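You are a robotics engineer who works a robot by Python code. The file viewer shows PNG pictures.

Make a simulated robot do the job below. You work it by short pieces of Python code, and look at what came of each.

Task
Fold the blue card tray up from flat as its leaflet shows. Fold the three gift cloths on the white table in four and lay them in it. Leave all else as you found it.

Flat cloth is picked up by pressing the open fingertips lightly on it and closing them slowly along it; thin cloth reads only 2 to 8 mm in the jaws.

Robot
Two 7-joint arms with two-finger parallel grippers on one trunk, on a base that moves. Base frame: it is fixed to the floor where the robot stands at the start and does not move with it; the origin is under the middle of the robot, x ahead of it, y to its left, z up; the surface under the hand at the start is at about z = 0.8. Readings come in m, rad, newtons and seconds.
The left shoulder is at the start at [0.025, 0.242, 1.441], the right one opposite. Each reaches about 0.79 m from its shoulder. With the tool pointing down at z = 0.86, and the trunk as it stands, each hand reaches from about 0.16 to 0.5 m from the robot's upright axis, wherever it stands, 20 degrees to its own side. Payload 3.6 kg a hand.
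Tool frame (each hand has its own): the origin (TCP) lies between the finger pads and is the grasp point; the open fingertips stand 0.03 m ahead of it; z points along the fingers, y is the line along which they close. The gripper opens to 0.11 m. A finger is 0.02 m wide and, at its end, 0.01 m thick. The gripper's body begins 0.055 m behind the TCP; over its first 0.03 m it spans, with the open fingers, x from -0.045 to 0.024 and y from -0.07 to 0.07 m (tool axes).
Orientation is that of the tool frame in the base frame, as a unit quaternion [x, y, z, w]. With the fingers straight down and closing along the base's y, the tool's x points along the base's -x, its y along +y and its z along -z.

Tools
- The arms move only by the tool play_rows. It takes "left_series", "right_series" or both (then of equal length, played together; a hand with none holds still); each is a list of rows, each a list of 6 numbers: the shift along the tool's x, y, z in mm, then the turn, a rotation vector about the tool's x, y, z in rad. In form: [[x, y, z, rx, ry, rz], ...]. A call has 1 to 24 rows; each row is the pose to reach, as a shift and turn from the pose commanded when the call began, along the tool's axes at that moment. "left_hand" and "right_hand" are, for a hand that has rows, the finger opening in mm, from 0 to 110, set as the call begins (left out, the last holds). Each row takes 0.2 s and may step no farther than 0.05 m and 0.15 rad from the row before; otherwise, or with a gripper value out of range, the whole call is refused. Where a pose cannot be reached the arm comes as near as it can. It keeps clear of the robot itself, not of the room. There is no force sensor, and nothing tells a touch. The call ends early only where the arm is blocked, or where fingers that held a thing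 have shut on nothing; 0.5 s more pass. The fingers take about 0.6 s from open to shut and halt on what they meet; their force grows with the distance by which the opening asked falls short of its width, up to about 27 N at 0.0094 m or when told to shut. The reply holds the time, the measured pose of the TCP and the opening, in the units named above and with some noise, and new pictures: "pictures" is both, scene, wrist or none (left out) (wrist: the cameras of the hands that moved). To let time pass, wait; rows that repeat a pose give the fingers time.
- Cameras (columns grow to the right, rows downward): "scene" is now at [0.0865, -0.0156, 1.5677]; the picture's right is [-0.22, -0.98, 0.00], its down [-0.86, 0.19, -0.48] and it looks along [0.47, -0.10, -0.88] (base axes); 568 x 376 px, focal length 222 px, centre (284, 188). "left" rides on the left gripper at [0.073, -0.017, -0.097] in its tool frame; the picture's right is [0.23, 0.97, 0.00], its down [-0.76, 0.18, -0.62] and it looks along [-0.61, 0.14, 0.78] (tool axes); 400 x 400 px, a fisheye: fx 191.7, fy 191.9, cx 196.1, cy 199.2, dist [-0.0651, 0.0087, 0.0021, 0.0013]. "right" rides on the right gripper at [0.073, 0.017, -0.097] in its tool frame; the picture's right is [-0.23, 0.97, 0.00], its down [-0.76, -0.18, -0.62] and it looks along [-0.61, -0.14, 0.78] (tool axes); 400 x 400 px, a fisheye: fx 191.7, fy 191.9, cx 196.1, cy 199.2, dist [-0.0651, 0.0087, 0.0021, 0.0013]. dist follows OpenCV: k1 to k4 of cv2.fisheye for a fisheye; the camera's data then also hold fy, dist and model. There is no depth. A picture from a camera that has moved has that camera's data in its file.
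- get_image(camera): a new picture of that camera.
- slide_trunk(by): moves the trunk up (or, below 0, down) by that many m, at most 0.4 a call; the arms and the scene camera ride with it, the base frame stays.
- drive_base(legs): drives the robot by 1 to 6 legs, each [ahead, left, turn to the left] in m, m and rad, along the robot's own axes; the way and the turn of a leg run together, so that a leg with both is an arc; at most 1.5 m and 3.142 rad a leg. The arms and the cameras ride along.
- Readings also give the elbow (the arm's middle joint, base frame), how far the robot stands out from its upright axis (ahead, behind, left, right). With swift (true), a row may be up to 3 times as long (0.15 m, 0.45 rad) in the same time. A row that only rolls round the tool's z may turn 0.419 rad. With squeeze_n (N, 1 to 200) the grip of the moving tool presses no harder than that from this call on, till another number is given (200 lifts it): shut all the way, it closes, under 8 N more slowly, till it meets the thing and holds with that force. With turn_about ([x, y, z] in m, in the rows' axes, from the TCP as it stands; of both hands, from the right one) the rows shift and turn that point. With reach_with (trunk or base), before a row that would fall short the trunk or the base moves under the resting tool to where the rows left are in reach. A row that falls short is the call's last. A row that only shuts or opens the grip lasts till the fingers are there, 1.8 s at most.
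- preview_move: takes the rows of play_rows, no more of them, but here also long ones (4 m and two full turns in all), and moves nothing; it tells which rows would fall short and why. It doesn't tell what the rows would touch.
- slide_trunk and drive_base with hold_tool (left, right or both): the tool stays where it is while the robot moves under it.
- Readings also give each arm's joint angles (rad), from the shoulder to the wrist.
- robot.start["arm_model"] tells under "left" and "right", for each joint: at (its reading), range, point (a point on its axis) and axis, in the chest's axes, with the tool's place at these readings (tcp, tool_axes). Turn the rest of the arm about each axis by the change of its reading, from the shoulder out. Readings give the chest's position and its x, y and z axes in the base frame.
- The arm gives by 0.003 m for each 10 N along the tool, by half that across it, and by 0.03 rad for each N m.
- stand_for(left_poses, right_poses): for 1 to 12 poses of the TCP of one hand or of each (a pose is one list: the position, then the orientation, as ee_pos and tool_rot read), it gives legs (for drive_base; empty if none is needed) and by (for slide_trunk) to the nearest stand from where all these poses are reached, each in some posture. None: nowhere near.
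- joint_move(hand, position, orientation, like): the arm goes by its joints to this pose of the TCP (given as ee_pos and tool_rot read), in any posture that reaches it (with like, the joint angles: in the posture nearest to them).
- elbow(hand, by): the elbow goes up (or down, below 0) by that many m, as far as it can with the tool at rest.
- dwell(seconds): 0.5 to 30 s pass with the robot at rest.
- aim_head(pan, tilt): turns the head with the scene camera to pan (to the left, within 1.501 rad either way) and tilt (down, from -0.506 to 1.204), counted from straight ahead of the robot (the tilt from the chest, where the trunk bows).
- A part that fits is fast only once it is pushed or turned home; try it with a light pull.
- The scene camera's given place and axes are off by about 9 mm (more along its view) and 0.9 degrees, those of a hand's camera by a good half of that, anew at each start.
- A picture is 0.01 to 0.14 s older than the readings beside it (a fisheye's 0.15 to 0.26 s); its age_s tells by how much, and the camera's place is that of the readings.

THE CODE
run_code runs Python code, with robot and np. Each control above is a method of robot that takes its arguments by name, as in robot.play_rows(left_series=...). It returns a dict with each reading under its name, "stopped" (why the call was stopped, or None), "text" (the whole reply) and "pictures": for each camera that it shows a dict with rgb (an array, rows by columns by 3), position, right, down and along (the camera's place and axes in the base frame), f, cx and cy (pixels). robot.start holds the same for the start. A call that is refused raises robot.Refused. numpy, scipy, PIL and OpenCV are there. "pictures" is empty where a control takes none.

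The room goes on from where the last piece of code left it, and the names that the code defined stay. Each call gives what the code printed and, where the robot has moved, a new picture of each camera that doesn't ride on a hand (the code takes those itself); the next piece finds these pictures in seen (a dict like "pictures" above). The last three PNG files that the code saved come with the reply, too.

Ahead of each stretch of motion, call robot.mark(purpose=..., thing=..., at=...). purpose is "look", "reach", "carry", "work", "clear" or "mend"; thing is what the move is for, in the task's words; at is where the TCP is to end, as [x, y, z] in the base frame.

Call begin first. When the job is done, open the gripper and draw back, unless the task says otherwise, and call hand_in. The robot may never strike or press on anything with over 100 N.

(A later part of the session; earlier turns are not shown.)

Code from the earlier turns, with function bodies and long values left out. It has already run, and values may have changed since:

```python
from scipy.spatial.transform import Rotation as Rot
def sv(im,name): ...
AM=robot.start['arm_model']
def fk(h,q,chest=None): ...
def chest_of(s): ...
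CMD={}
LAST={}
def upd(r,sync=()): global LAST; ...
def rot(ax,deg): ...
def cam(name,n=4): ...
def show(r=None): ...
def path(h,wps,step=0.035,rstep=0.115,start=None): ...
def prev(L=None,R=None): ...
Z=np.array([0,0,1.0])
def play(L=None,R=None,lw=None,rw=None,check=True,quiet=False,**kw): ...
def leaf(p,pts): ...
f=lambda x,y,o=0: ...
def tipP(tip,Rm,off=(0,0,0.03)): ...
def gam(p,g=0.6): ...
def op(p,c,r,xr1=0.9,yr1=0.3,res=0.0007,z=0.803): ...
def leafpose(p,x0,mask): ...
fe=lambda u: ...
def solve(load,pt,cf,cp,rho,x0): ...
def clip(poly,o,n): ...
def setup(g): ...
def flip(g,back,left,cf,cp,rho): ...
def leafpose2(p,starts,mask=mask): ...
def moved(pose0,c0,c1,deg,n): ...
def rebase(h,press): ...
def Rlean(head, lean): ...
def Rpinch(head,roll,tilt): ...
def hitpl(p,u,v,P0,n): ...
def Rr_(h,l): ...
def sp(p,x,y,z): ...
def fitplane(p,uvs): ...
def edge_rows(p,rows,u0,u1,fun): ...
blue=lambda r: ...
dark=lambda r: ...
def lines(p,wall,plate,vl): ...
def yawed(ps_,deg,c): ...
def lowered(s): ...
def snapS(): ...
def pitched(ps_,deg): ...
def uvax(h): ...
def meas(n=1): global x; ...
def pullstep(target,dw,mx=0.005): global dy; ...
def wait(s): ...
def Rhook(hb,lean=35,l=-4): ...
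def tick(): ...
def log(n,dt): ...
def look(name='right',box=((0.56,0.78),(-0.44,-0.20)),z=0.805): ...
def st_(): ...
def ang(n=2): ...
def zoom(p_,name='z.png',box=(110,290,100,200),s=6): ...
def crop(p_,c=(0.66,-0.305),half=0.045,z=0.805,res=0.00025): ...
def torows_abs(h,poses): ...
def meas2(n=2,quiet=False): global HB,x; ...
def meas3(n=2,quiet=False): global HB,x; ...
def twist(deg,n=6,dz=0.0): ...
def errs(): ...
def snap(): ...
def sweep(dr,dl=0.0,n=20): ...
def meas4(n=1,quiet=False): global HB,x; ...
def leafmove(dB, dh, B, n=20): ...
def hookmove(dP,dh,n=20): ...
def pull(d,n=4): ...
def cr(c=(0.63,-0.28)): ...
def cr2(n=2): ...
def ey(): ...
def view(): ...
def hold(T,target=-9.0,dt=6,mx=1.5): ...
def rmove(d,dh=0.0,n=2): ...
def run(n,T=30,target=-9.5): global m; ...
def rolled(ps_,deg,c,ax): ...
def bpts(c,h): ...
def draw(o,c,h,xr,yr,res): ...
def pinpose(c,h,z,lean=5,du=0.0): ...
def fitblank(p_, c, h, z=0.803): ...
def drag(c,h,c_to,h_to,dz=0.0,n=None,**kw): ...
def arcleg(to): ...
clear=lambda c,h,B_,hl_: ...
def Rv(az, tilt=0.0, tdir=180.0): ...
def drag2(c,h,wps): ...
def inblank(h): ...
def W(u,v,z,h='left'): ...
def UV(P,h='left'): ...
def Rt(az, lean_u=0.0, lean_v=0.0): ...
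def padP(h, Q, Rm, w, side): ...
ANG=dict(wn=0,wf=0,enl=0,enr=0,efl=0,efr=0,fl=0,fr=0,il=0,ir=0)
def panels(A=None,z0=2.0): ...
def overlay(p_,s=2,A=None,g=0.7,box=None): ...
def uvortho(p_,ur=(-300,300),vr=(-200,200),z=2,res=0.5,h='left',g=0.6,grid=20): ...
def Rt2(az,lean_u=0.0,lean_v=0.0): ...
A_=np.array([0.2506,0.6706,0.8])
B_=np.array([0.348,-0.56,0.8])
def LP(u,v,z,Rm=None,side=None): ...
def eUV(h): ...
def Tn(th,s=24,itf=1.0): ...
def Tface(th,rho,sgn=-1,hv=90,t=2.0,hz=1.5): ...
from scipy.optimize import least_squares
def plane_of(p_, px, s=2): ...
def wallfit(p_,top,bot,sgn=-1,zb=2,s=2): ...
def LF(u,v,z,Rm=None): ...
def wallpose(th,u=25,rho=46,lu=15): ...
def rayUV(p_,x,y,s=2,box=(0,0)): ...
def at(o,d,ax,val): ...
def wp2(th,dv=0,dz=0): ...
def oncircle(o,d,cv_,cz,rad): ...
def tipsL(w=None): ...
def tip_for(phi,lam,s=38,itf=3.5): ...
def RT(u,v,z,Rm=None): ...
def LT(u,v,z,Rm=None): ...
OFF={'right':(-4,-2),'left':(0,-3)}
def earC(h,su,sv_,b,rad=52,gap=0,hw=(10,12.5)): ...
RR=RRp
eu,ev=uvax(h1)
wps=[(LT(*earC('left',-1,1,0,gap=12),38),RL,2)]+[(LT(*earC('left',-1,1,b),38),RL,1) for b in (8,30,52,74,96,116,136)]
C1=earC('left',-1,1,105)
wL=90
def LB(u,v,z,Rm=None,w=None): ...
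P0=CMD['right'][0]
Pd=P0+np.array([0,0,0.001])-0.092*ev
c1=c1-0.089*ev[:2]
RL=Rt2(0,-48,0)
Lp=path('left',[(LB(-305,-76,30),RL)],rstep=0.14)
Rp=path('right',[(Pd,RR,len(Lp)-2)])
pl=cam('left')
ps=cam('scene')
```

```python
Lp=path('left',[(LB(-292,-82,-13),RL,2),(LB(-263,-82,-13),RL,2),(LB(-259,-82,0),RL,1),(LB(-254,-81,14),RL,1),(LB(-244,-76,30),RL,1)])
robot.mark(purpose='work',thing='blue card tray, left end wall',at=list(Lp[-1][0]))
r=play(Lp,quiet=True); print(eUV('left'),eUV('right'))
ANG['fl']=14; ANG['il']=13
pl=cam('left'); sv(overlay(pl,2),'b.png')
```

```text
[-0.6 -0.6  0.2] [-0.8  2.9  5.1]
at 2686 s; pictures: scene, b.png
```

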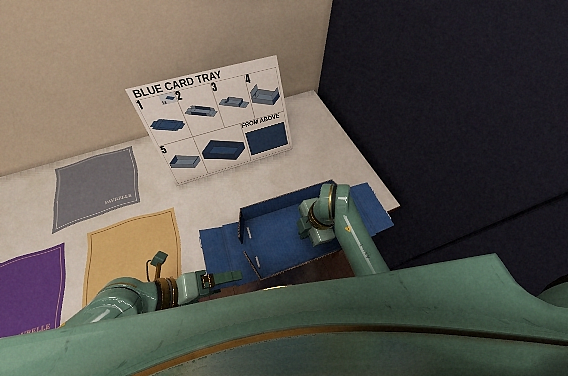

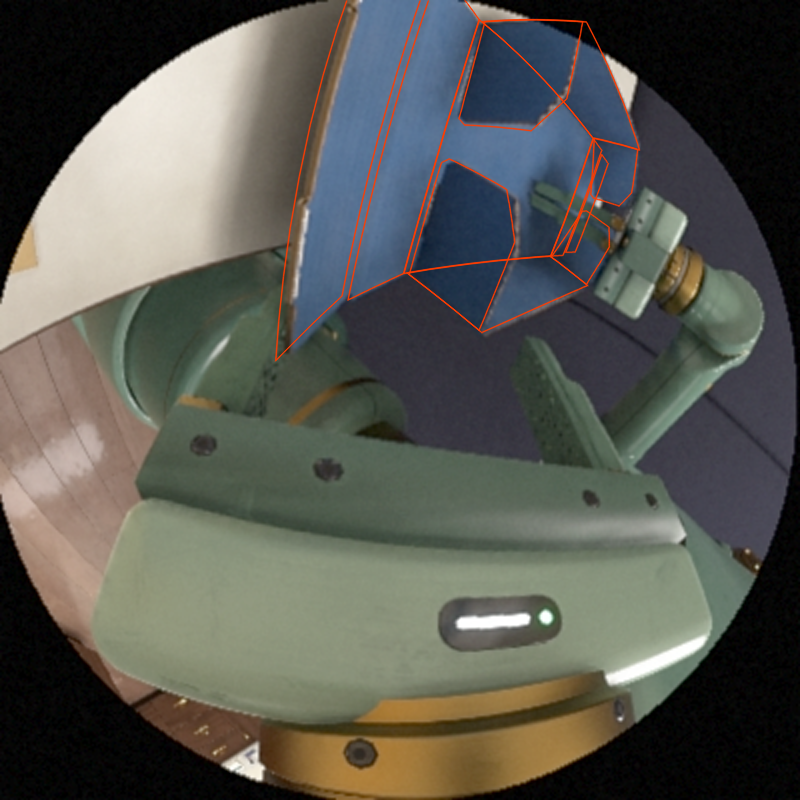

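```python
Rm=Rt2(0,-40,0)
Lp=path('left',[(LB(-226,-58,40),RL,1),(LB(-203,-42,44),RL,1),(LB(-180,-28,46),RL,1),(LB(-163,-20,47,Rt2(0,-44,0)),Rt2(0,-44,0),1),(LB(-150,-20,47,Rm),Rm,1)])
robot.mark(purpose='work',thing='blue card tray, left end wall',at=list(Lp[-1][0]))
r=play(Lp,path('right',[(CMD['right'][0]-np.array([0,0,0.002])+0.002*ev,RR,1)]),quiet=True); RL=Rm; print(eUV('left'),eUV('right'))
ANG['fl']=88; ANG['il']=0; ANG['enl']=88; ANG['efl']=88
pl=cam('left'); ps=cam('scene'); sv(overlay(pl,2),'b.png'); sv(overlay(ps,3,box=(130,430,90,310)),'a.png')
```

```text
[0.2 0.1 0.9] [-0.6  1.4  7. ]
at 2688 s; pictures: scene, b.png, a.png
```

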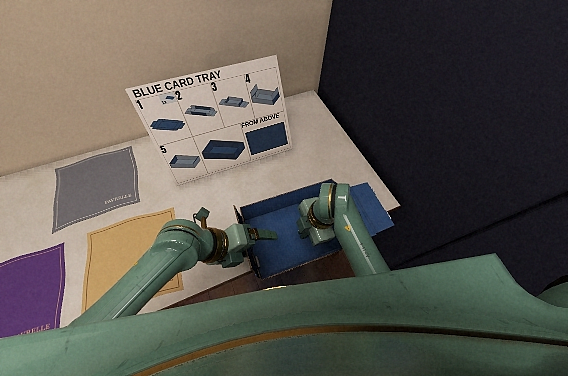

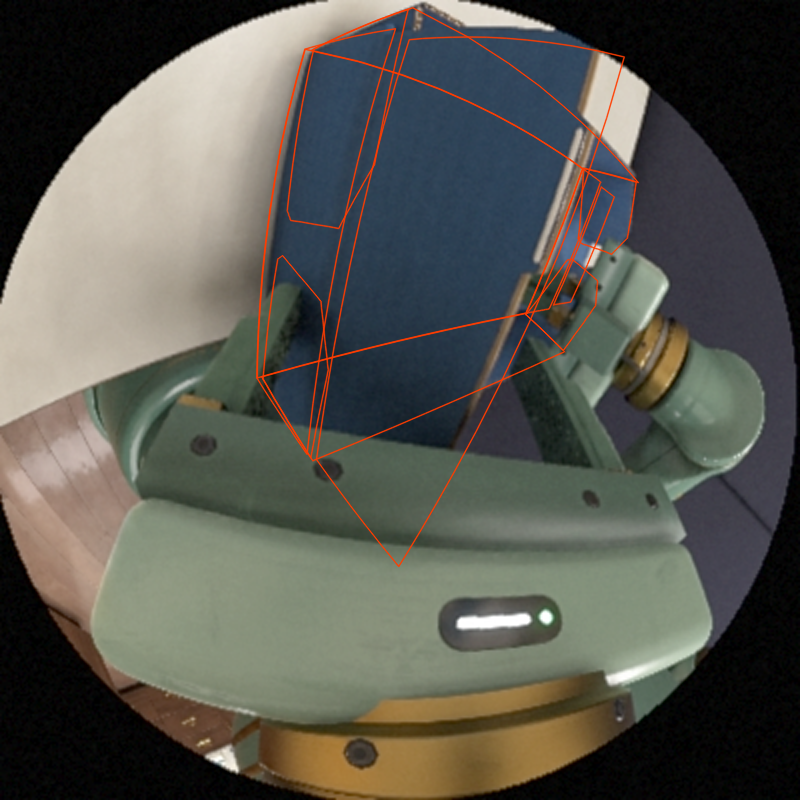

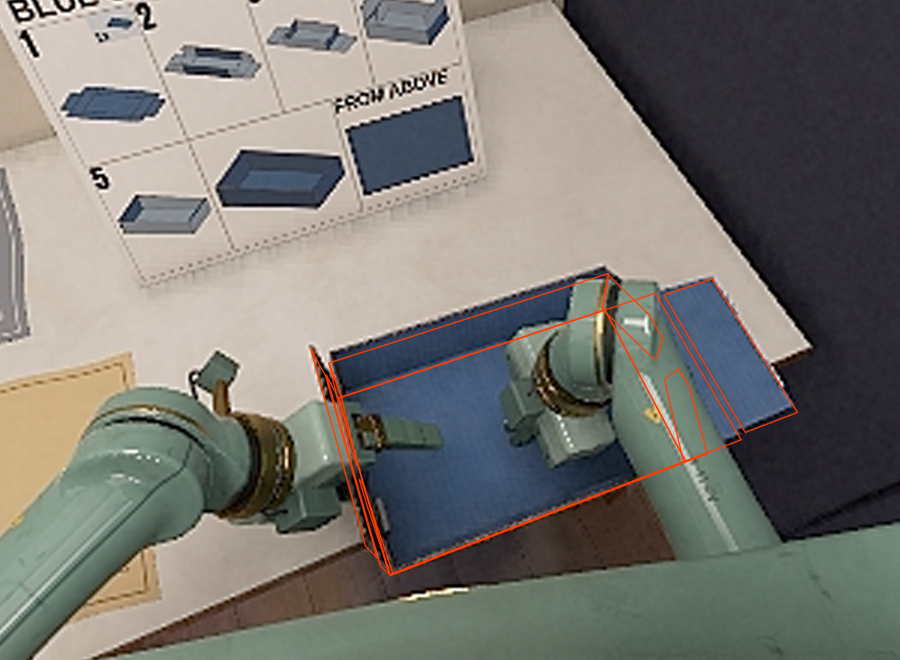

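```python
r=play(path('left',[(LB(-142,-20,47),RL,1)]),quiet=True); print(eUV('left'),eUV('right'))
wait(1.5); print(eUV('left'))
Rm=Rt2(0,-35,0)
Lp=path('left',[(LB(-175,-20,42),RL,1),(LB(-215,-18,44),RL,1),(LB(-262,-15,60),RL),(LB(-275,-10,105,Rm),Rm)],step=0.048)
robot.mark(purpose='clear',thing='blue card tray, left end wall',at=list(Lp[-1][0]))
r=play(Lp,quiet=True); RL=Rm; print(eUV('left'),eUV('right'))
ANG['fl']=36; ANG['il']=0; ANG['enl']=78; ANG['efl']=78
pl=cam('left'); ps=cam('scene'); sv(overlay(pl,2),'b.png'); sv(overlay(ps,3,box=(130,430,90,310)),'a.png')
```

```text
[-1.1 -0.4  1. ] [-0.7  1.4  7. ]
[-1.  -0.4  1. ]
[ 0.1 -0.1  0.1] [-0.6  1.4  7. ]
at 2692 s; pictures: scene, b.png, a.png
```

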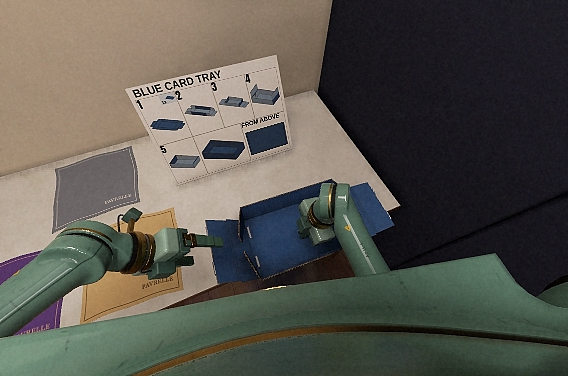

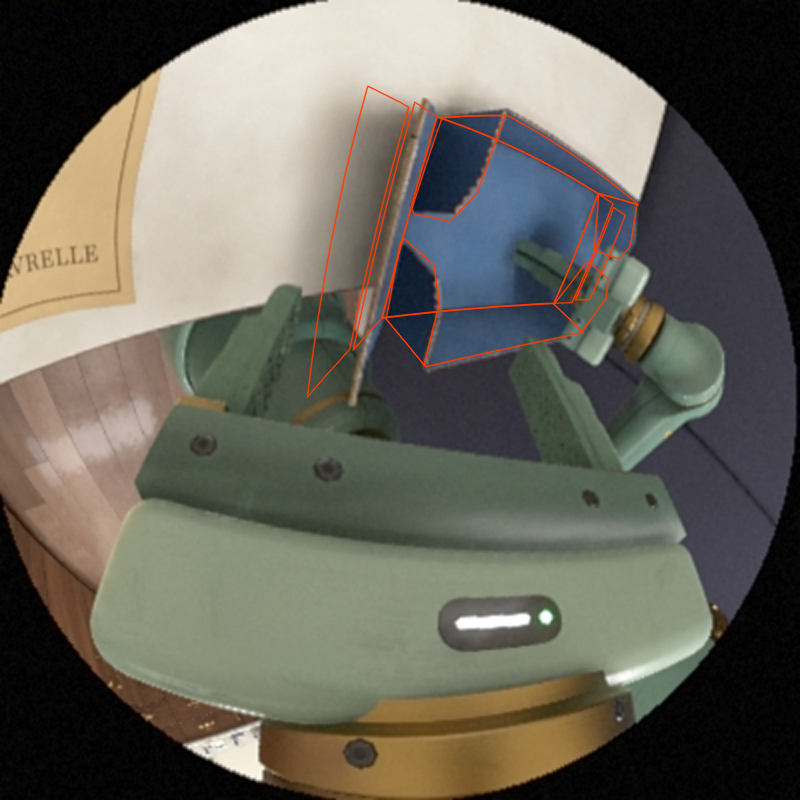

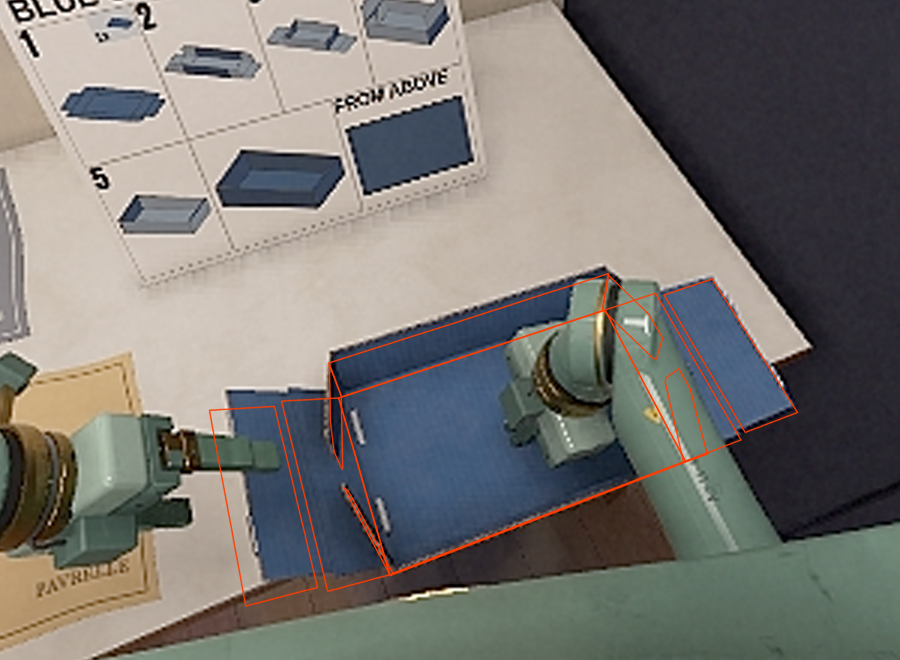

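```python
ANG['fl']=46
RL0=RL; RLp=Rt2(0,0,-4); Rm=Rt2(0,-22,-2)
Lp1=path('left',[(LB(-215,-5,125,Rm),Rm),(LB(-70,8,90,RLp),RLp),(LB(-60,10,14,RLp),RLp,2),(LB(-60,10,-2,RLp),RLp,2)],step=0.04)
RRh=Rt2(-90,10,-38)
shift=-0.130*eu+0.012*ev
Rp1=path('right',[(RT(0,0,30),RR,1),(RT(30,-10,95),RR,2),(RT(125,-115,90,Rt2(-90,10,-25)),Rt2(-90,10,-25),5)])
Lp2=path('left',[(Lp1[-1][0]+shift,RLp,6)],start=Lp1[-1])
print(len(Lp1),len(Rp1),prev(Lp1+Lp2,Rp1))
c_keep=c1.copy(); c1=c1+shift[:2]
for lu in (0,10,20):
  for lv in (-30,-38):
    Rm=Rt2(-90,lu,lv)
    Rp2=path('right',[(RT(255,-105,20,Rm),Rm),(RT(255,-100,-18,Rm),Rm),(RT(255,-75,-18,Rm),Rm),(RT(250,-66,30,Rm),Rm),(RT(155,-62,47,Rm),Rm)],start=Rp1[-1])
    print(lu,lv,prev(Lp1+Lp2,Rp1+[Rp1[-1]]*(len(Lp1)+len(Lp2)-len(Rp1))+Rp2)[:200])
print(c1); c1=c_keep
```

```text
11 10 right hand would fall short: row 10, 11, 12, 13, 14, 15, 16, 17 (row 10: the arm would meet the robot's body; short by 0.024 m and 0.07 rad; another posture of the arm reaches the last pose; with reach_with the robot looks for a place from which the rows are in reach)
0 -30 right hand would fall short: row 9, 10, 11, 12, 13, 14, 15, 16, 17, 18, 19, 20, 21, 22, 23, 24 (row 9: the arm would meet the robot's body; short by 0.024 m and 0.07 rad; another posture of the arm re
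0 -38 right hand would fall short: row 9, 10, 11, 12, 13, 14, 15, 16, 17, 18, 19, 20, 21, 22, 23, 24 (row 9: the arm would meet the robot's body; short by 0.024 m and 0.07 rad; another posture of the arm re
10 -30 right hand would fall short: row 9, 10, 11, 12, 13, 14, 15, 16, 17, 18, 19, 20, 21, 22, 23, 24 (row 9: the arm would meet the robot's body; short by 0.024 m and 0.07 rad; another posture of the arm re
10 -38 right hand would fall short: row 9, 10, 11, 12, 13, 14, 15, 16, 17, 18, 19, 20, 21, 22, 23, 24 (row 9: the arm would meet the robot's body; short by 0.024 m and 0.07 rad; another posture of the arm re
20 -30 right hand would fall short: row 9, 10, 11, 12, 13, 14, 15, 16, 17, 18, 19, 20, 21, 22, 23, 24 (row 9: the arm would meet the robot's body; short by 0.024 m and 0.07 rad; another posture of the arm re
20 -38 right hand would fall short: row 9, 10, 11, 12, 13, 14, 15, 16, 17, 18, 19, 20, 21, 22, 23, 24 (row 9: the arm would meet the robot's body; short by 0.024 m and 0.07 rad; another posture of the arm re
[ 0.3725 -0.0967]
at 2692 s; pictures: scene
```

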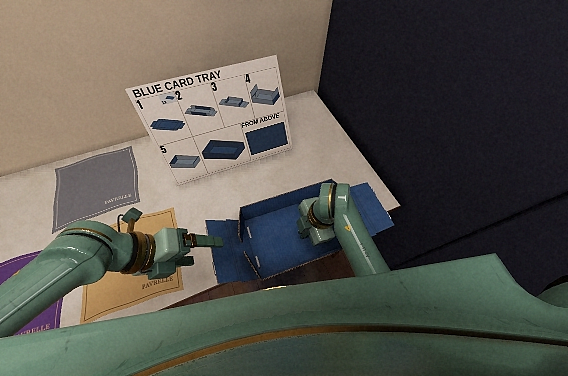

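```python
robot.mark(purpose='clear',thing='blue card tray',at=list(CMD['right'][0]+np.array([0,0,0.09])))
r=robot.slide_trunk(by=0.09); upd(r,('left','right')); show()
RL=CMD['left'][1]; RR=CMD['right'][1]
print(UV(CMD['left'][0]),UV(CMD['right'][0],'right'))
Lp1=path('left',[(LB(-70,8,90,RLp),RLp),(LB(-60,10,14,RLp),RLp,2),(LB(-60,10,-2,RLp),RLp,2)],step=0.04)
Rp1=path('right',[(RT(100,-60,90,Rt2(-90,10,-15)),Rt2(-90,10,-15)),(RT(125,-120,70,Rt2(-90,10,-28)),Rt2(-90,10,-28))])
Lp2=path('left',[(Lp1[-1][0]+shift,RLp,6)],start=Lp1[-1])
print(len(Lp1),len(Rp1),prev(Lp1+Lp2,Rp1))
c_keep=c1.copy(); c1=c1+shift[:2]
for lu in (0,10,20):
  for lv in (-30,-38):
    Rm=Rt2(-90,lu,lv)
    Rp2=path('right',[(RT(255,-105,20,Rm),Rm),(RT(255,-100,-18,Rm),Rm),(RT(255,-75,-18,Rm),Rm),(RT(250,-66,30,Rm),Rm),(RT(155,-62,47,Rm),Rm)],start=Rp1[-1])
    print(lu,lv,prev(Lp1+Lp2,Rp1+[Rp1[-1]]*(len(Lp1)+len(Lp2)-len(Rp1))+Rp2)[:200])
print(c1); c1=c_keep
ps=cam('scene'); sv(overlay(ps,3,box=(130,430,90,310)),'a.png')
```

```text
left [0.3486 0.0273 1.0449] err mm [0. 0. 0.] rot err [0. 0. 0.] w 0.09 elbow [0.2469, 0.4029, 1.2551] q [0.309, 1.121, -1.005, 2.353, 1.251, -1.016, -1.641]
right [ 0.3536 -0.2371  0.917 ] err mm [0. 0. 0.] rot err [0. 0. 0.] w 0.0044 elbow [0.056, -0.308, 1.0901] q [-0.103, -0.044, -0.26, 1.824, 2.639, 2.016, 0.976]
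t 2693.6 stopped None base [0.0783, -0.0881, -0.163] out [0.36, 0.31, 0.58, 0.3] chest [0.0844, -0.0886, 1.4022]
[-254.6   -8.8  244.9] [  9.8 -10.4 114. ]
11 7 right hand would fall short: row 5, 6, 7, 8, 9, 10, 11, 12, 13, 14, 15, 16, 17 (row 5: the arm would meet the robot's body; short by 0.014 m and 0.035 rad; another posture of the arm reaches the last pose; with reach_with the robot looks for a place from which the rows are in reach)
0 -30 right hand would fall short: row 5, 6, 7, 8, 9, 10, 11, 12, 13, 14, 15, 16, 17, 18, 19, 20, 21, 22, 23, 24 (row 5: the arm would meet the robot's body; short by 0.039 m and 0.105 rad; another posture 
0 -38 right hand would fall short: row 4, 5, 6, 7, 8, 9, 10, 11, 12, 13, 14, 15, 16, 17, 18, 19, 20, 21, 22, 23, 24 (row 4: the arm would meet the robot's body; short by 0.017 m and 0.052 rad; another postu
10 -30 right hand would fall short: row 5, 6, 7, 8, 9, 10, 11, 12, 13, 14, 15, 16, 17, 18, 19, 20, 21, 22, 23, 24 (row 5: the arm would meet the robot's body; short by 0.039 m and 0.105 rad; another posture 
10 -38 right hand would fall short: row 5, 6, 7, 8, 9, 10, 11, 12, 13, 14, 15, 16, 17, 18, 19, 20, 21, 22, 23, 24 (row 5: the arm would meet the robot's body; short by 0.039 m and 0.105 rad; another posture 
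20 -30 right hand would fall short: row 5, 6, 7, 8, 9, 10, 11, 12, 13, 14, 15, 16, 17, 18, 19, 20, 21, 22, 23, 24 (row 5: the arm would meet the robot's body; short by 0.039 m and 0.105 rad; another posture 
20 -38 right hand would fall short: row 4, 5, 6, 7, 8, 9, 10, 11, 12, 13, 14, 15, 16, 17, 18, 19, 20, 21, 22, 23, 24 (row 4: the arm would meet the robot's body; short by 0.017 m and 0.052 rad; another postu
[ 0.3725 -0.0967]
at 2694 s; pictures: scene, a.png
```

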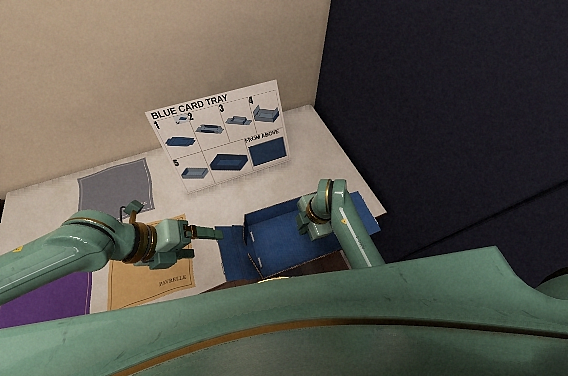

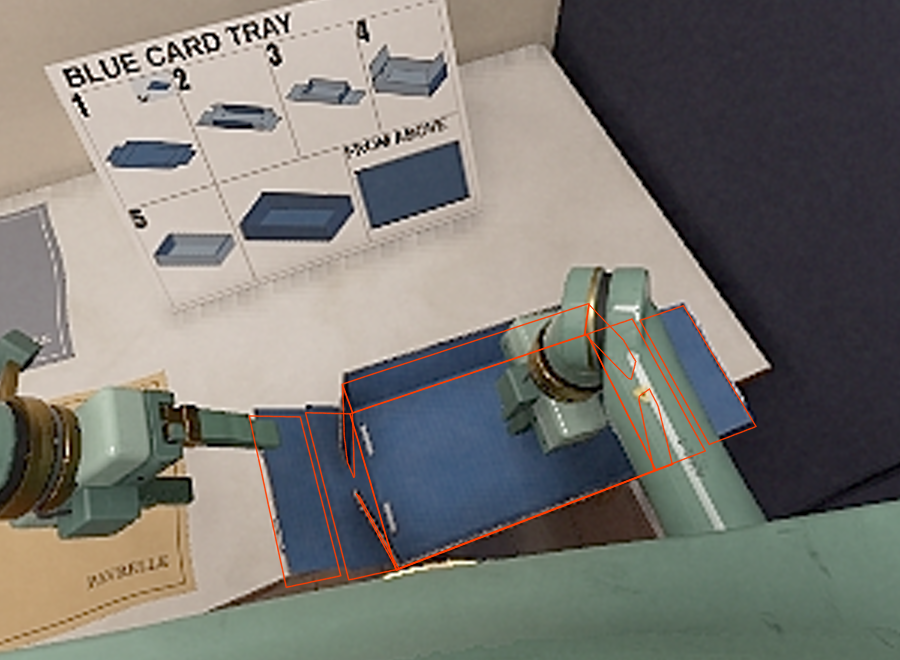

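```python
robot.mark(purpose='reach',thing='blue card tray, right end wall',at=list(CMD['right'][0]))
r=robot.elbow(hand='right',by=0.025); upd(r); show()
def test():
    global c1
    print(len(Lp1),len(Rp1),prev(Lp1+Lp2,Rp1)[:200])
    c_keep=c1.copy(); c1=c1+shift[:2]
    for lu in (-8,0,10):
      for lv in (-30,-38):
        Rm=Rt2(-90,lu,lv)
        Rp2=path('right',[(RT(255,-105,20,Rm),Rm),(RT(255,-100,-18,Rm),Rm),(RT(255,-75,-18,Rm),Rm),(RT(250,-66,30,Rm),Rm),(RT(155,-62,47,Rm),Rm)],start=Rp1[-1])
        print(lu,lv,prev(Lp1+Lp2,Rp1+[Rp1[-1]]*(len(Lp1)+len(Lp2)-len(Rp1))+Rp2)[:200])
    c1=c_keep
Rp1=path('right',[(RT(100,-60,90,Rt2(-90,5,-12)),Rt2(-90,5,-12)),(RT(125,-115,70,Rt2(-90,0,-22)),Rt2(-90,0,-22))])
test()
```

```text
left [0.3484 0.0272 1.0452] err mm [-0.2 -0.1  0.3] rot err [0. 0. 0.] w 0.09 elbow [0.2469, 0.4029, 1.2551] q [0.309, 1.121, -1.004, 2.353, 1.251, -1.016, -1.641]
right [ 0.3536 -0.2371  0.9174] err mm [0.  0.  0.4] rot err [0. 0. 0.] w 0.0044 elbow [0.056, -0.308, 1.0901] q [-0.103, -0.044, -0.26, 1.826, 2.639, 2.018, 0.976]
t 2694.1 stopped None base [0.0783, -0.0881, -0.163] out [0.36, 0.31, 0.58, 0.3] chest [0.0843, -0.0887, 1.4022]
11 6 right hand would fall short: row 6, 7, 8, 9, 10, 11, 12, 13, 14, 15, 16, 17 (row 6: joint 5 at its end (1 is at the shoulder); short by 0.01 m and 0.035 rad; another posture of the arm reaches the las
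-8 -30 right hand would fall short: row 5, 6, 7, 8, 9, 10, 11, 12, 13, 14, 15 (row 5: joint 5 at its end (1 is at the shoulder); short by 0.01 m and 0.035 rad; another posture of the arm reaches the last pos
-8 -38 right hand would fall short: row 5, 6, 7, 8, 9, 10, 11, 12, 13, 14, 15 (row 5: joint 5 at its end (1 is at the shoulder); short by 0.01 m and 0.035 rad; another posture of the arm reaches the last pos
0 -30 right hand would fall short: row 5, 6, 7, 8, 9, 10, 11, 12, 13, 14, 15, 16, 17, 18, 19, 20, 21, 22 (row 5: joint 5 at its end (1 is at the shoulder); short by 0.01 m and 0.035 rad; another posture of 
0 -38 right hand would fall short: row 5, 6, 7, 8, 9, 10, 11, 12, 13, 14, 15, 16, 17, 18, 19, 20, 21, 22, 23, 24 (row 5: joint 5 at its end (1 is at the shoulder); short by 0.01 m and 0.035 rad; another pos
10 -30 right hand would fall short: row 5, 6, 7, 8, 9, 10, 11, 12, 13, 14, 15, 16, 17, 18, 19, 20, 21, 22, 23, 24 (row 5: joint 5 at its end (1 is at the shoulder); short by 0.01 m and 0.035 rad; another pos
10 -38 right hand would fall short: row 5, 6, 7, 8, 9, 10, 11, 12, 13, 14, 15, 16, 17, 18, 19, 20, 21, 22, 23, 24 (row 5: joint 5 at its end (1 is at the shoulder); short by 0.01 m and 0.035 rad; another pos
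at 2694 s; pictures: scene
```

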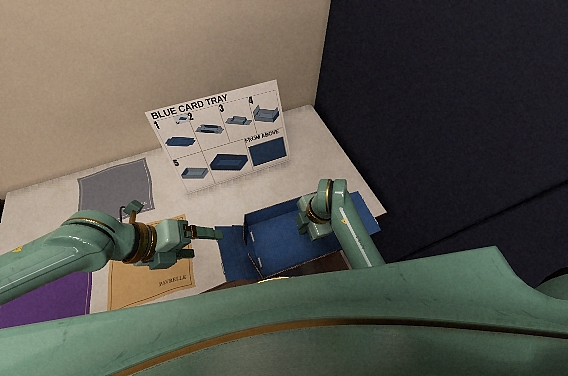

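```python
am=robot.start['arm_model']
for h in am:
    print(h)
    for k,v in am[h].items(): print('  ',k,v)
print([k for k in LAST.keys()])
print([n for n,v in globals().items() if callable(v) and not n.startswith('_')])
```

```text
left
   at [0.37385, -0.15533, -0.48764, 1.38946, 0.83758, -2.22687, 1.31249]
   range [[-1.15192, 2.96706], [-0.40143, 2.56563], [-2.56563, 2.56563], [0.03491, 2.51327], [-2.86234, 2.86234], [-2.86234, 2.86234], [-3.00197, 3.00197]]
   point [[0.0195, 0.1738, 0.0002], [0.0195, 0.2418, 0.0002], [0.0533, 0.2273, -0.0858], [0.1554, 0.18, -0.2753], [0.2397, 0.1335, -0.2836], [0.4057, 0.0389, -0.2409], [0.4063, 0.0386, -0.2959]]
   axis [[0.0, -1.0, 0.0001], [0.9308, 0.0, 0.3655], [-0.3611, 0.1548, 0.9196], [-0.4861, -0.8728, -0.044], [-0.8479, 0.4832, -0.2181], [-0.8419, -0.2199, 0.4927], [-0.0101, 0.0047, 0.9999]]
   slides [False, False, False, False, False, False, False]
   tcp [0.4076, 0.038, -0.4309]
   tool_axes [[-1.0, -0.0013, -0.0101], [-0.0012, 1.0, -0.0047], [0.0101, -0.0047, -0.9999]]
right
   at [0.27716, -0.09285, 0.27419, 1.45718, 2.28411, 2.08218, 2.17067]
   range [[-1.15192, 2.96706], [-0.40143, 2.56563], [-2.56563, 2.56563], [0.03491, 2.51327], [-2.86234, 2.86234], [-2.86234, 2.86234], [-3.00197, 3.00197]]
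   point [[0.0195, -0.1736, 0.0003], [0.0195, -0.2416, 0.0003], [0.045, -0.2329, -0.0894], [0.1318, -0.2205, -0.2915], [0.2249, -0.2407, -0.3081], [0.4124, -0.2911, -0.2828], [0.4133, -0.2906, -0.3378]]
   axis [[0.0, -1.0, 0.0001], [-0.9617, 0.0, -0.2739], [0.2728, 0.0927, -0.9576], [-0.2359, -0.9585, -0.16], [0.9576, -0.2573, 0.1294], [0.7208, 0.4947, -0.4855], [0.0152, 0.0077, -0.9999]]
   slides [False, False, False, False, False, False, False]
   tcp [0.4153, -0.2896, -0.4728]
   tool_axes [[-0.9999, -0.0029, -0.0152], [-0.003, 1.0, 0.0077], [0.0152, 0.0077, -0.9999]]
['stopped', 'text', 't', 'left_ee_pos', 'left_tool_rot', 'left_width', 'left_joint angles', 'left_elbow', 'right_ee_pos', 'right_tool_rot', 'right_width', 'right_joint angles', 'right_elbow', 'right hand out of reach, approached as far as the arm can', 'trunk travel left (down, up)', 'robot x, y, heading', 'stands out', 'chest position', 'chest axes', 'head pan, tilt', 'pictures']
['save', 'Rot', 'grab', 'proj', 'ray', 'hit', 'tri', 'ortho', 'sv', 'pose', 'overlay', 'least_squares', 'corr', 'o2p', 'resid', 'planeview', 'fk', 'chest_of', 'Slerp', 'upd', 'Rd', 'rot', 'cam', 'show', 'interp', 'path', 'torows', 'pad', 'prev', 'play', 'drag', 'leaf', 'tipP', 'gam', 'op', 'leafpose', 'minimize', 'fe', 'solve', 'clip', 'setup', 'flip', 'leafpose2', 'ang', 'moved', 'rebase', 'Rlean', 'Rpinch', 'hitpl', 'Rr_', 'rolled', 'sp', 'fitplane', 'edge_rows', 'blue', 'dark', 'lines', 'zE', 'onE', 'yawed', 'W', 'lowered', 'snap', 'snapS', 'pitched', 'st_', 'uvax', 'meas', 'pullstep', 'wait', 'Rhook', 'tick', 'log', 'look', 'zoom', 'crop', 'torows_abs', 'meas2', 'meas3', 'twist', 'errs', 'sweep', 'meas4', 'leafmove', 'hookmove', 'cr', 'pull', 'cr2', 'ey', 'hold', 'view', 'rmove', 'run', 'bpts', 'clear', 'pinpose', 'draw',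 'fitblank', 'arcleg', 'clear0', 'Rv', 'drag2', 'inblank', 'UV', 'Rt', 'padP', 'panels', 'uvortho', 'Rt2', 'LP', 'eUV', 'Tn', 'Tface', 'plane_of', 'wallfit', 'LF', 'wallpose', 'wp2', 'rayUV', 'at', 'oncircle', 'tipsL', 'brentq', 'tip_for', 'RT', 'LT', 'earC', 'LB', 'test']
at 2694 s; pictures: none, as the robot has not moved
```

```python
def asif(ps_,stand):
    # poses as they would be seen from the present base if the base stood at 'stand'
    x0,y0,t0=LAST['robot x, y, heading']; Rz=rot(Z,np.degrees(t0-stand[2]))
    return [(Rz@(P-np.array([stand[0],stand[1],0]))+np.array([x0,y0,0]),Rz@Rm) for P,Rm in ps_]
def pv(h,ps_,stand):
    p=path(h,asif(ps_,stand),step=0.06,rstep=0.3); t=prev(p if h=='left' else None,p if h=='right' else None)
    return 'ok' if t.startswith('every') else t[t.find('row'):][:110]
Lpin=[(LB(-70,8,90,RLp),RLp),(LB(-60,10,-2,RLp),RLp),(LB(-60,10,-2,RLp)+shift,RLp)]
c_keep=c1.copy(); c1=c1+shift[:2]
Rm=Rt2(-90,5,-36)
Rh=[(RT(255,-110,70,Rt2(-90,5,-22)),Rt2(-90,5,-22)),(RT(255,-100,-18,Rm),Rm),(RT(255,-75,-18,Rm),Rm),(RT(250,-66,30,Rm),Rm),(RT(155,-62,47,Rm),Rm),(RT(260,-66,60,Rm),Rm)]
c1=c1+0.06*ev[:2]
Rs=[(RT(250,0,70,Rt2(0,30,0)),Rt2(0,30,0)),(RT(130,0,60,Rt2(0,30,0)),Rt2(0,30,0)),(RT(143,0,15,Rt2(0,0,0)),Rt2(0,0,0)),(RT(143,0,90,Rt2(0,0,0)),Rt2(0,0,0)),(RT(0,0,90,Rt2(0,10,0)),Rt2(0,10,0)),(RT(0,0,0,Rt2(0,10,0)),Rt2(0,10,0))]
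Ls=[(Lpin[-1][0]+0.06*ev,RLp),(LT(-250,0,70,Rt2(0,-30,0)),Rt2(0,-30,0)),(LT(-130,0,60,Rt2(0,-30,0)),Rt2(0,-30,0)),(LT(-143,0,15,Rt2(0,0,0)),Rt2(0,0,0))]
c1=c_keep
for stand in ((0.078,-0.088,-0.163),(0.02,-0.088,-0.163),(0.0,-0.07,0.0),(0.02,-0.05,0.0),(0.03,-0.09,0.05),(0.04,-0.03,0.0)):
    print(stand,'\n  R hook:',pv('right',Rh,stand),'\n  R all:',pv('right',Rh+Rs,stand),'\n  L:',pv('left',Lpin+Ls,stand))
```

```text
(0.078, -0.088, -0.163) 
  R hook: row 3, 4, 5, 6, 7, 8, 9, 10, 11 (row 3: the arm would meet the robot's body; short by 0.031 m and 0.07 rad; an 
  R all: row 3, 4, 5, 6, 7, 8, 9, 10, 11, 12, 13, 14, 15, 16, 17, 18, 22, 23, 24 (row 3: the arm would meet the robot's 
  L: row 6, 7, 8 (row 6: the arm would meet the other arm; short by 0.029 m and 0.0 rad; another posture of the arm
(0.02, -0.088, -0.163) 
  R hook: row 3, 4, 5, 6, 7, 8, 9, 10, 11 (row 3: the arm would meet the robot's body; short by 0.012 m and 0.035 rad; a 
  R all: row 3, 4, 5, 6, 7, 8, 9, 10, 11, 12, 13, 14, 15, 16, 17, 18, 22, 23, 24 (row 3: the arm would meet the robot's 
  L: row 7 (row 7: the arm would meet the other arm; short by 0.035 m and 0.0 rad; another posture of the arm reach
(0.0, -0.07, 0.0) 
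  R hook: row 4, 5, 6, 7, 8, 9, 10, 11, 12 (row 4: the arm would meet the robot's body; short by 0.04 m and 0.087 rad; a 
  R all: row 3, 4, 5, 6, 7, 8, 9, 10, 11, 12, 13, 14, 15, 16, 17, 18, 23, 24 (row 3: the arm would meet the robot's bod 
  L: row 6, 7, 8, 9, 10, 12 (row 6: the arm would meet the other arm; short by 0.045 m and 0.087 rad; another postu
(0.02, -0.05, 0.0) 
  R hook: row 3, 4, 5, 6, 7, 8, 9, 10, 11, 12 (row 3: the arm would meet the robot's body; short by 0.007 m and 0.017 ra 
  R all: row 3, 4, 5, 6, 7, 8, 9, 10, 11, 12, 13, 14, 15, 16, 17, 18, 23 (row 3: the arm would meet the robot's body; s 
  L: row 5, 6, 7, 8, 9, 10, 11, 12 (row 5: the arm would meet the other arm; short by 0.035 m and 0.07 rad; another
(0.03, -0.09, 0.05) 
  R hook: row 4, 5, 6, 7, 8, 9, 10, 11, 12 (row 4: the arm would meet the robot's body; short by 0.046 m and 0.105 rad;  
  R all: row 3, 4, 5, 6, 7, 8, 9, 10, 11, 12, 13, 14, 15, 16, 17, 18, 24 (row 3: the arm would meet the robot's body; s 
  L: row 5, 6, 7, 8, 9, 10 (row 5: the arm would meet the other arm; short by 0.011 m and 0.017 rad; another postur
(0.04, -0.03, 0.0) 
  R hook: row 3, 4, 5, 6, 7, 8, 9, 10, 11, 12 (row 3: the arm would meet the robot's body; short by 0.021 m and 0.035 ra 
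  R all: row 3, 4, 5, 6, 7, 8, 9, 10, 11, 12, 13, 14, 15, 16, 17, 18 (row 3: the arm would meet the robot's body; short 
  L: row 5, 6, 7, 8, 9, 10, 11, 12, 13 (row 5: the arm would meet the other arm; short by 0.006 m and 0.017 rad; an
at 2694 s; pictures: scene
```

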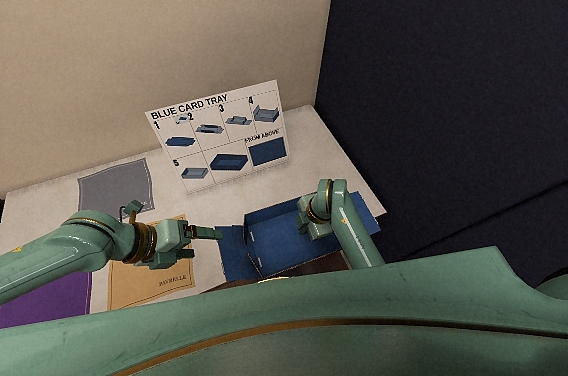

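```python
def ik(h,P,Rm,q0,chest=None,wq=0.01,ey=None,we=0.3):
    chest=chest or chest_of(LAST); rg=np.array(AM[h]['range']); q0=np.clip(q0,rg[:,0]+0.02,rg[:,1]-0.02)
    def f(q):
        p,r_,pts,_=fk(h,q,chest); e=[(p-P)*10,Rot.from_matrix(r_@Rm.T).as_rotvec(),wq*(q-q0)]
        if ey is not None: e.append([we*(pts[3,1]-ey)])
        return np.concatenate(e)
    s=least_squares(f,q0,bounds=(rg[:,0]+0.01,rg[:,1]-0.01)); p,r_,pts,_=fk(h,s.x,chest)
    return s.x,np.linalg.norm(p-P),Rot.from_matrix(r_@Rm.T).magnitude(),pts
qR=np.array(LAST['right_joint angles'])
for nm,q0 in (('flipped',qR),('normal',np.r_[qR[:4],qR[4]-np.pi,-qR[5],qR[6]-np.pi])):
  for ey in (-0.36,-0.45):
    print(nm,ey); q=q0
    for P,Rm in Rh+Rs:
        q,ep,er,pts=ik('right',P,Rm,q,ey=ey); print('  ',np.round(q,2),'%.3f %.2f'%(ep,er),'elbow',np.round(pts[3],2),'wrist',np.round(pts[5],2))
```

```text
flipped -0.36
   [-0.48 -0.39  0.36  2.1   2.85  1.5   0.38] 0.001 0.03 elbow [-0.03 -0.2   1.13] wrist [ 0.19 -0.37  1.08]
   [-0.43  0.54 -0.51  1.65  2.85  0.46  2.14] 0.000 0.01 elbow [-0.06 -0.46  1.14] wrist [ 0.15 -0.38  0.96]
   [-0.34  0.56 -0.59  1.62  2.85  0.5   2.19] 0.000 0.01 elbow [-0.03 -0.47  1.14] wrist [ 0.17 -0.37  0.96]
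   [-0.36  0.64 -0.59  1.83  2.85  0.68  2.14] 0.000 0.01 elbow [-0.04 -0.49  1.15] wrist [ 0.18 -0.37  1.01]
   [-0.49  0.22 -0.44  1.9   2.75  0.83  1.7 ] 0.000 0.00 elbow [-0.07 -0.36  1.12] wrist [ 0.19 -0.28  1.03]
   [-0.36  0.74 -0.6   1.95  2.85  0.76  2.18] 0.000 0.01 elbow [-0.04 -0.51  1.17] wrist [ 0.18 -0.38  1.04]
   [ 1.32  0.55 -2.41  1.24  2.85 -0.59  2.93] 0.000 0.00 elbow [ 0.3  -0.52  1.31] wrist [ 0.44 -0.45  1.06]
   [ 1.32  0.3  -2.49  1.32  2.85 -0.31  2.99] 0.001 0.03 elbow [ 0.33 -0.45  1.3 ] wrist [ 0.43 -0.34  1.05]
   [ 1.23  0.18 -2.56  1.15  2.81 -0.28  2.99] 0.007 0.44 elbow [ 0.33 -0.42  1.27] wrist [ 0.43 -0.32  1.02]
   [ 1.44  0.28 -2.56  1.44  2.83 -0.26  2.99] 0.007 0.52 elbow [ 0.34 -0.45  1.33] wrist [ 0.44 -0.33  1.08]
   [ 1.41 -0.01 -2.56  1.44  2.85  0.06  2.99] 0.005 0.44 elbow [ 0.36 -0.36  1.32] wrist [ 0.41 -0.21  1.08]
   [ 1.12 -0.09 -2.56  1.01  2.85 -0.11  2.99] 0.005 0.38 elbow [ 0.33 -0.33  1.24] wrist [ 0.41 -0.2   0.99]
flipped -0.45
   [-0.48 -0.39  0.36  2.1   2.85  1.5   0.38] 0.001 0.03 elbow [-0.03 -0.2   1.13] wrist [ 0.19 -0.37  1.08]
   [-0.43  0.55 -0.53  1.65  2.85  0.46  2.16] 0.000 0.00 elbow [-0.06 -0.46  1.15] wrist [ 0.15 -0.38  0.96]
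   [-0.33  0.58 -0.6   1.62  2.85  0.5   2.2 ] 0.000 0.00 elbow [-0.03 -0.47  1.14] wrist [ 0.18 -0.38  0.96]
   [-0.35  0.66 -0.61  1.83  2.85  0.68  2.16] 0.000 0.00 elbow [-0.04 -0.49  1.15] wrist [ 0.18 -0.37  1.01]
   [-0.29  0.5  -0.78  1.9   2.58  0.94  2.18] 0.000 0.00 elbow [-0.02 -0.45  1.13] wrist [ 0.19 -0.28  1.03]
   [-0.35  0.76 -0.62  1.95  2.85  0.76  2.2 ] 0.000 0.00 elbow [-0.03 -0.52  1.17] wrist [ 0.18 -0.38  1.04]
   [ 1.31  0.55 -2.41  1.24  2.85 -0.59  2.93] 0.000 0.00 elbow [ 0.3  -0.52  1.31] wrist [ 0.44 -0.45  1.06]
   [ 1.32  0.3  -2.48  1.32  2.85 -0.31  2.99] 0.001 0.03 elbow [ 0.33 -0.45  1.3 ] wrist [ 0.43 -0.34  1.05]
   [ 1.23  0.18 -2.56  1.15  2.81 -0.28  2.99] 0.007 0.44 elbow [ 0.33 -0.42  1.27] wrist [ 0.43 -0.32  1.02]
   [ 1.44  0.28 -2.56  1.44  2.82 -0.26  2.99] 0.007 0.52 elbow [ 0.34 -0.45  1.33] wrist [ 0.44 -0.33  1.08]
   [ 1.41 -0.01 -2.56  1.44  2.85  0.06  2.99] 0.005 0.44 elbow [ 0.36 -0.36  1.32] wrist [ 0.41 -0.21  1.08]
   [ 1.12 -0.09 -2.56  1.01  2.85 -0.11  2.99] 0.005 0.38 elbow [ 0.33 -0.33  1.24] wrist [ 0.41 -0.2   0.99]
normal -0.36
   [-0.59  0.17 -0.03  2.09  0.62 -1.29 -1.34] 0.000 0.00 elbow [-0.1  -0.36  1.13] wrist [ 0.19 -0.38  1.08]
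   [-0.55  0.19 -0.09  1.65  0.56 -0.53 -1.77] 0.000 0.00 elbow [-0.09 -0.36  1.13] wrist [ 0.15 -0.38  0.96]
   [-0.48  0.17 -0.09  1.62  0.54 -0.57 -1.74] 0.000 0.00 elbow [-0.07 -0.36  1.12] wrist [ 0.18 -0.38  0.96]
   [-0.53  0.18 -0.09  1.83  0.5  -0.75 -1.58] 0.000 0.00 elbow [-0.08 -0.36  1.13] wrist [ 0.18 -0.37  1.01]
   [-0.51  0.19 -0.4   1.89  0.06 -0.82 -1.06] 0.000 0.00 elbow [-0.08 -0.35  1.12] wrist [ 0.19 -0.28  1.03]
   [-0.56  0.2  -0.05  1.95  0.55 -0.86 -1.54] 0.000 0.00 elbow [-0.09 -0.36  1.13] wrist [ 0.18 -0.38  1.04]
   [ 0.29  0.04  0.14  1.24  1.21 -2.08 -2.76] 0.000 0.00 elbow [ 0.17 -0.37  1.11] wrist [ 0.44 -0.46  1.06]
   [ 0.24  0.06 -0.28  1.31  1.19 -1.78 -2.57] 0.000 0.00 elbow [ 0.15 -0.36  1.1 ] wrist [ 0.44 -0.34  1.05]
   [ 0.35  0.08 -0.72  1.2   0.79 -1.68 -2.19] 0.000 0.00 elbow [ 0.18 -0.36  1.11] wrist [ 0.44 -0.24  1.04]
   [ 0.32  0.09 -0.63  1.49  0.95 -2.07 -2.01] 0.000 0.00 elbow [ 0.17 -0.36  1.11] wrist [ 0.44 -0.24  1.11]
   [ 0.59  0.05 -1.15  1.32  1.16 -1.68 -1.78] 0.000 0.00 elbow [ 0.24 -0.35  1.14] wrist [ 0.43 -0.13  1.11]
   [ 0.72 -0.04 -1.52  0.89  1.23 -1.15 -1.98] 0.000 0.00 elbow [ 0.27 -0.32  1.16] wrist [ 0.43 -0.13  1.02]
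normal -0.45
   [-0.55  0.47 -0.25  2.09  0.57 -1.19 -1.01] 0.000 0.00 elbow [-0.08 -0.44  1.15] wrist [ 0.19 -0.38  1.08]
   [-0.47  0.48 -0.43  1.65  0.07 -0.45 -0.98] 0.000 0.00 elbow [-0.07 -0.44  1.14] wrist [ 0.15 -0.38  0.96]
   [-0.39  0.49 -0.47  1.62  0.1  -0.49 -0.95] 0.000 0.00 elbow [-0.05 -0.45  1.13] wrist [ 0.18 -0.38  0.96]
   [-0.45  0.5  -0.4   1.83  0.22 -0.67 -0.98] 0.000 0.00 elbow [-0.06 -0.45  1.14] wrist [ 0.18 -0.37  1.01]
   [-0.31  0.48 -0.75  1.89 -0.06 -0.93 -0.5 ] 0.000 0.00 elbow [-0.03 -0.44  1.12] wrist [ 0.19 -0.28  1.03]
   [-0.5   0.52 -0.33  1.95  0.32 -0.76 -1.03] 0.000 0.00 elbow [-0.07 -0.46  1.15] wrist [ 0.18 -0.38  1.04]
   [ 0.33  0.37 -0.36  1.24  1.51 -1.74 -2.67] 0.000 0.00 elbow [ 0.16 -0.45  1.13] wrist [ 0.44 -0.46  1.06]
   [ 0.43  0.37 -0.82  1.31  1.46 -1.4  -2.46] 0.000 0.00 elbow [ 0.18 -0.44  1.13] wrist [ 0.44 -0.34  1.05]
   [ 0.73  0.28 -1.47  1.2   1.21 -1.37 -1.91] 0.000 0.00 elbow [ 0.25 -0.42  1.17] wrist [ 0.44 -0.24  1.04]
   [ 0.78  0.38 -1.39  1.49  1.33 -1.65 -1.72] 0.000 0.00 elbow [ 0.26 -0.45  1.19] wrist [ 0.44 -0.24  1.11]
   [ 0.91  0.11 -1.63  1.32  1.39 -1.35 -1.66] 0.000 0.00 elbow [ 0.3  -0.37  1.2 ] wrist [ 0.43 -0.13  1.11]
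   [ 0.79 -0.04 -1.69  0.89  1.33 -1.07 -1.95] 0.000 0.00 elbow [ 0.28 -0.32  1.18] wrist [ 0.43 -0.13  1.02]
at 2694 s; pictures: none, as the robot has not moved
```

```python
Rg=Rt2(-90,5,-20); Pg=RT(125,-105,105,Rg)
qg,ep,er,pts=ik('right',Pg,Rg,np.array([-0.5,0.17,-0.03,2.0,0.62,-1.29,-1.34]),ey=-0.38); print(np.round(qg,2),ep,er,pts[3],Pg)
for t in np.linspace(0,1,11):
    p,r_,pts,_=fk('right',qR+t*(qg-qR),chest_of(LAST)); print('%.1f'%t,'tip',np.round(p+0.03*r_[:,2],3),'cam',np.round(p+r_@np.array([0.073,0.017,-0.097]),3),'elbow',np.round(pts[3],2))
```

```text
[-0.6   0.25 -0.06  2.23  0.68 -1.46 -1.17] 2.039611494502558e-06 4.866018528222244e-05 [-0.1009 -0.3793  1.14  ] [ 0.2518 -0.3575  0.9361]
0.0 tip [ 0.355 -0.229  0.889] cam [ 0.334 -0.331  0.993] elbow [ 0.06 -0.31  1.09]
0.1 tip [ 0.395 -0.321  0.89 ] cam [ 0.365 -0.38   1.022] elbow [ 0.04 -0.31  1.09]
0.2 tip [ 0.43  -0.394  0.932] cam [ 0.387 -0.397  1.073] elbow [ 0.02 -0.32  1.09]
0.3 tip [ 0.457 -0.431  0.997] cam [ 0.395 -0.377  1.119] elbow [ 0.01 -0.33  1.09]
0.4 tip [ 0.473 -0.425  1.061] cam [ 0.389 -0.333  1.138] elbow [-0.01 -0.34  1.1 ]
0.5 tip [ 0.477 -0.385  1.102] cam [ 0.367 -0.288  1.121] elbow [-0.03 -0.34  1.1 ]
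0.6 tip [ 0.465 -0.33   1.105] cam [ 0.334 -0.268  1.078] elbow [-0.04 -0.35  1.11]
0.7 tip [ 0.437 -0.283  1.07 ] cam [ 0.295 -0.283  1.029] elbow [-0.06 -0.36  1.11]
0.8 tip [ 0.391 -0.267  1.01 ] cam [ 0.257 -0.328  0.996] elbow [-0.07 -0.36  1.12]
0.9 tip [ 0.331 -0.292  0.948] cam [ 0.227 -0.386  0.992] elbow [-0.09 -0.37  1.13]
1.0 tip [ 0.262 -0.355  0.908] cam [ 0.207 -0.44   1.015] elbow [-0.1  -0.38  1.14]
at 2694 s; pictures: none, as the robot has not moved
```

```python
robot.mark(purpose='reach',thing='blue card tray, right end wall',at=list(Pg))
r=robot.joint_move(hand='right',position=list(Pg),orientation=list(Rot.from_matrix(Rg).as_quat()),like=list(qg)); upd(r); CMD['right']=(Pg,Rg); RR=Rg; show()
Rp1=[CMD['right']]
test()
```

```text
left [0.3482 0.0272 1.0453] err mm [-0.4 -0.1  0.4] rot err [0. 0. 0.] w 0.09 elbow [0.2469, 0.4029, 1.2551] q [0.309, 1.121, -1.004, 2.354, 1.251, -1.018, -1.641]
right [ 0.2517 -0.3575  0.936 ] err mm [-0.1 -0.  -0.1] rot err [0.004 0.002 0.002] w 0.0044 elbow [-0.0999, -0.3949, 1.1419] q [-0.6, 0.302, -0.084, 2.232, 0.686, -1.447, -1.127]
t 2699.2 stopped None base [0.0783, -0.0881, -0.163] out [0.34, 0.31, 0.58, 0.39] chest [0.084, -0.0887, 1.4019]
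11 1 every row is in reach
-8 -30 every row is in reach
-8 -38 every row is in reach
0 -30 every row is in reach
0 -38 every row is in reach
10 -30 every row is in reach
10 -38 every row is in reach
at 2699 s; pictures: scene
```

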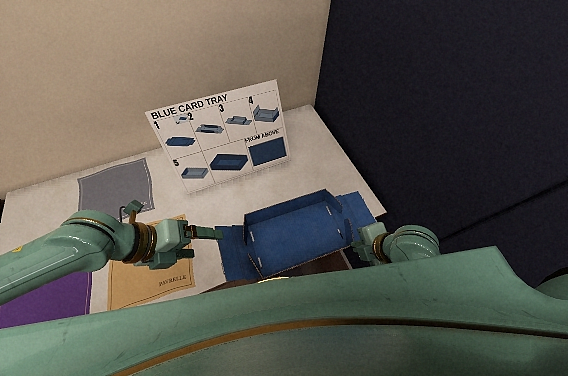

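```python
robot.mark(purpose='reach',thing='blue card tray',at=list(Lp1[-1][0]))
r=play(Lp1,quiet=True); RL=RLp; print(eUV('left'))
robot.mark(purpose='carry',thing='blue card tray',at=list(Lp2[-1][0]))
r=play(Lp2,quiet=True); print(eUV('left'))
c1=c1+0.975*shift[:2]
pr=cam('right'); ps=cam('scene'); sv(overlay(ps,3,box=(130,430,90,310)),'a.png'); sv(np.hstack([overlay(pr,2),uvortho(pr,(40,360),(-160,160),res=0.4)]),'b.png')
```

```text
[ 0.4 -0.2  5.8]
[3.7 0.1 5.5]
at 2703 s; pictures: scene, a.png, b.png
```

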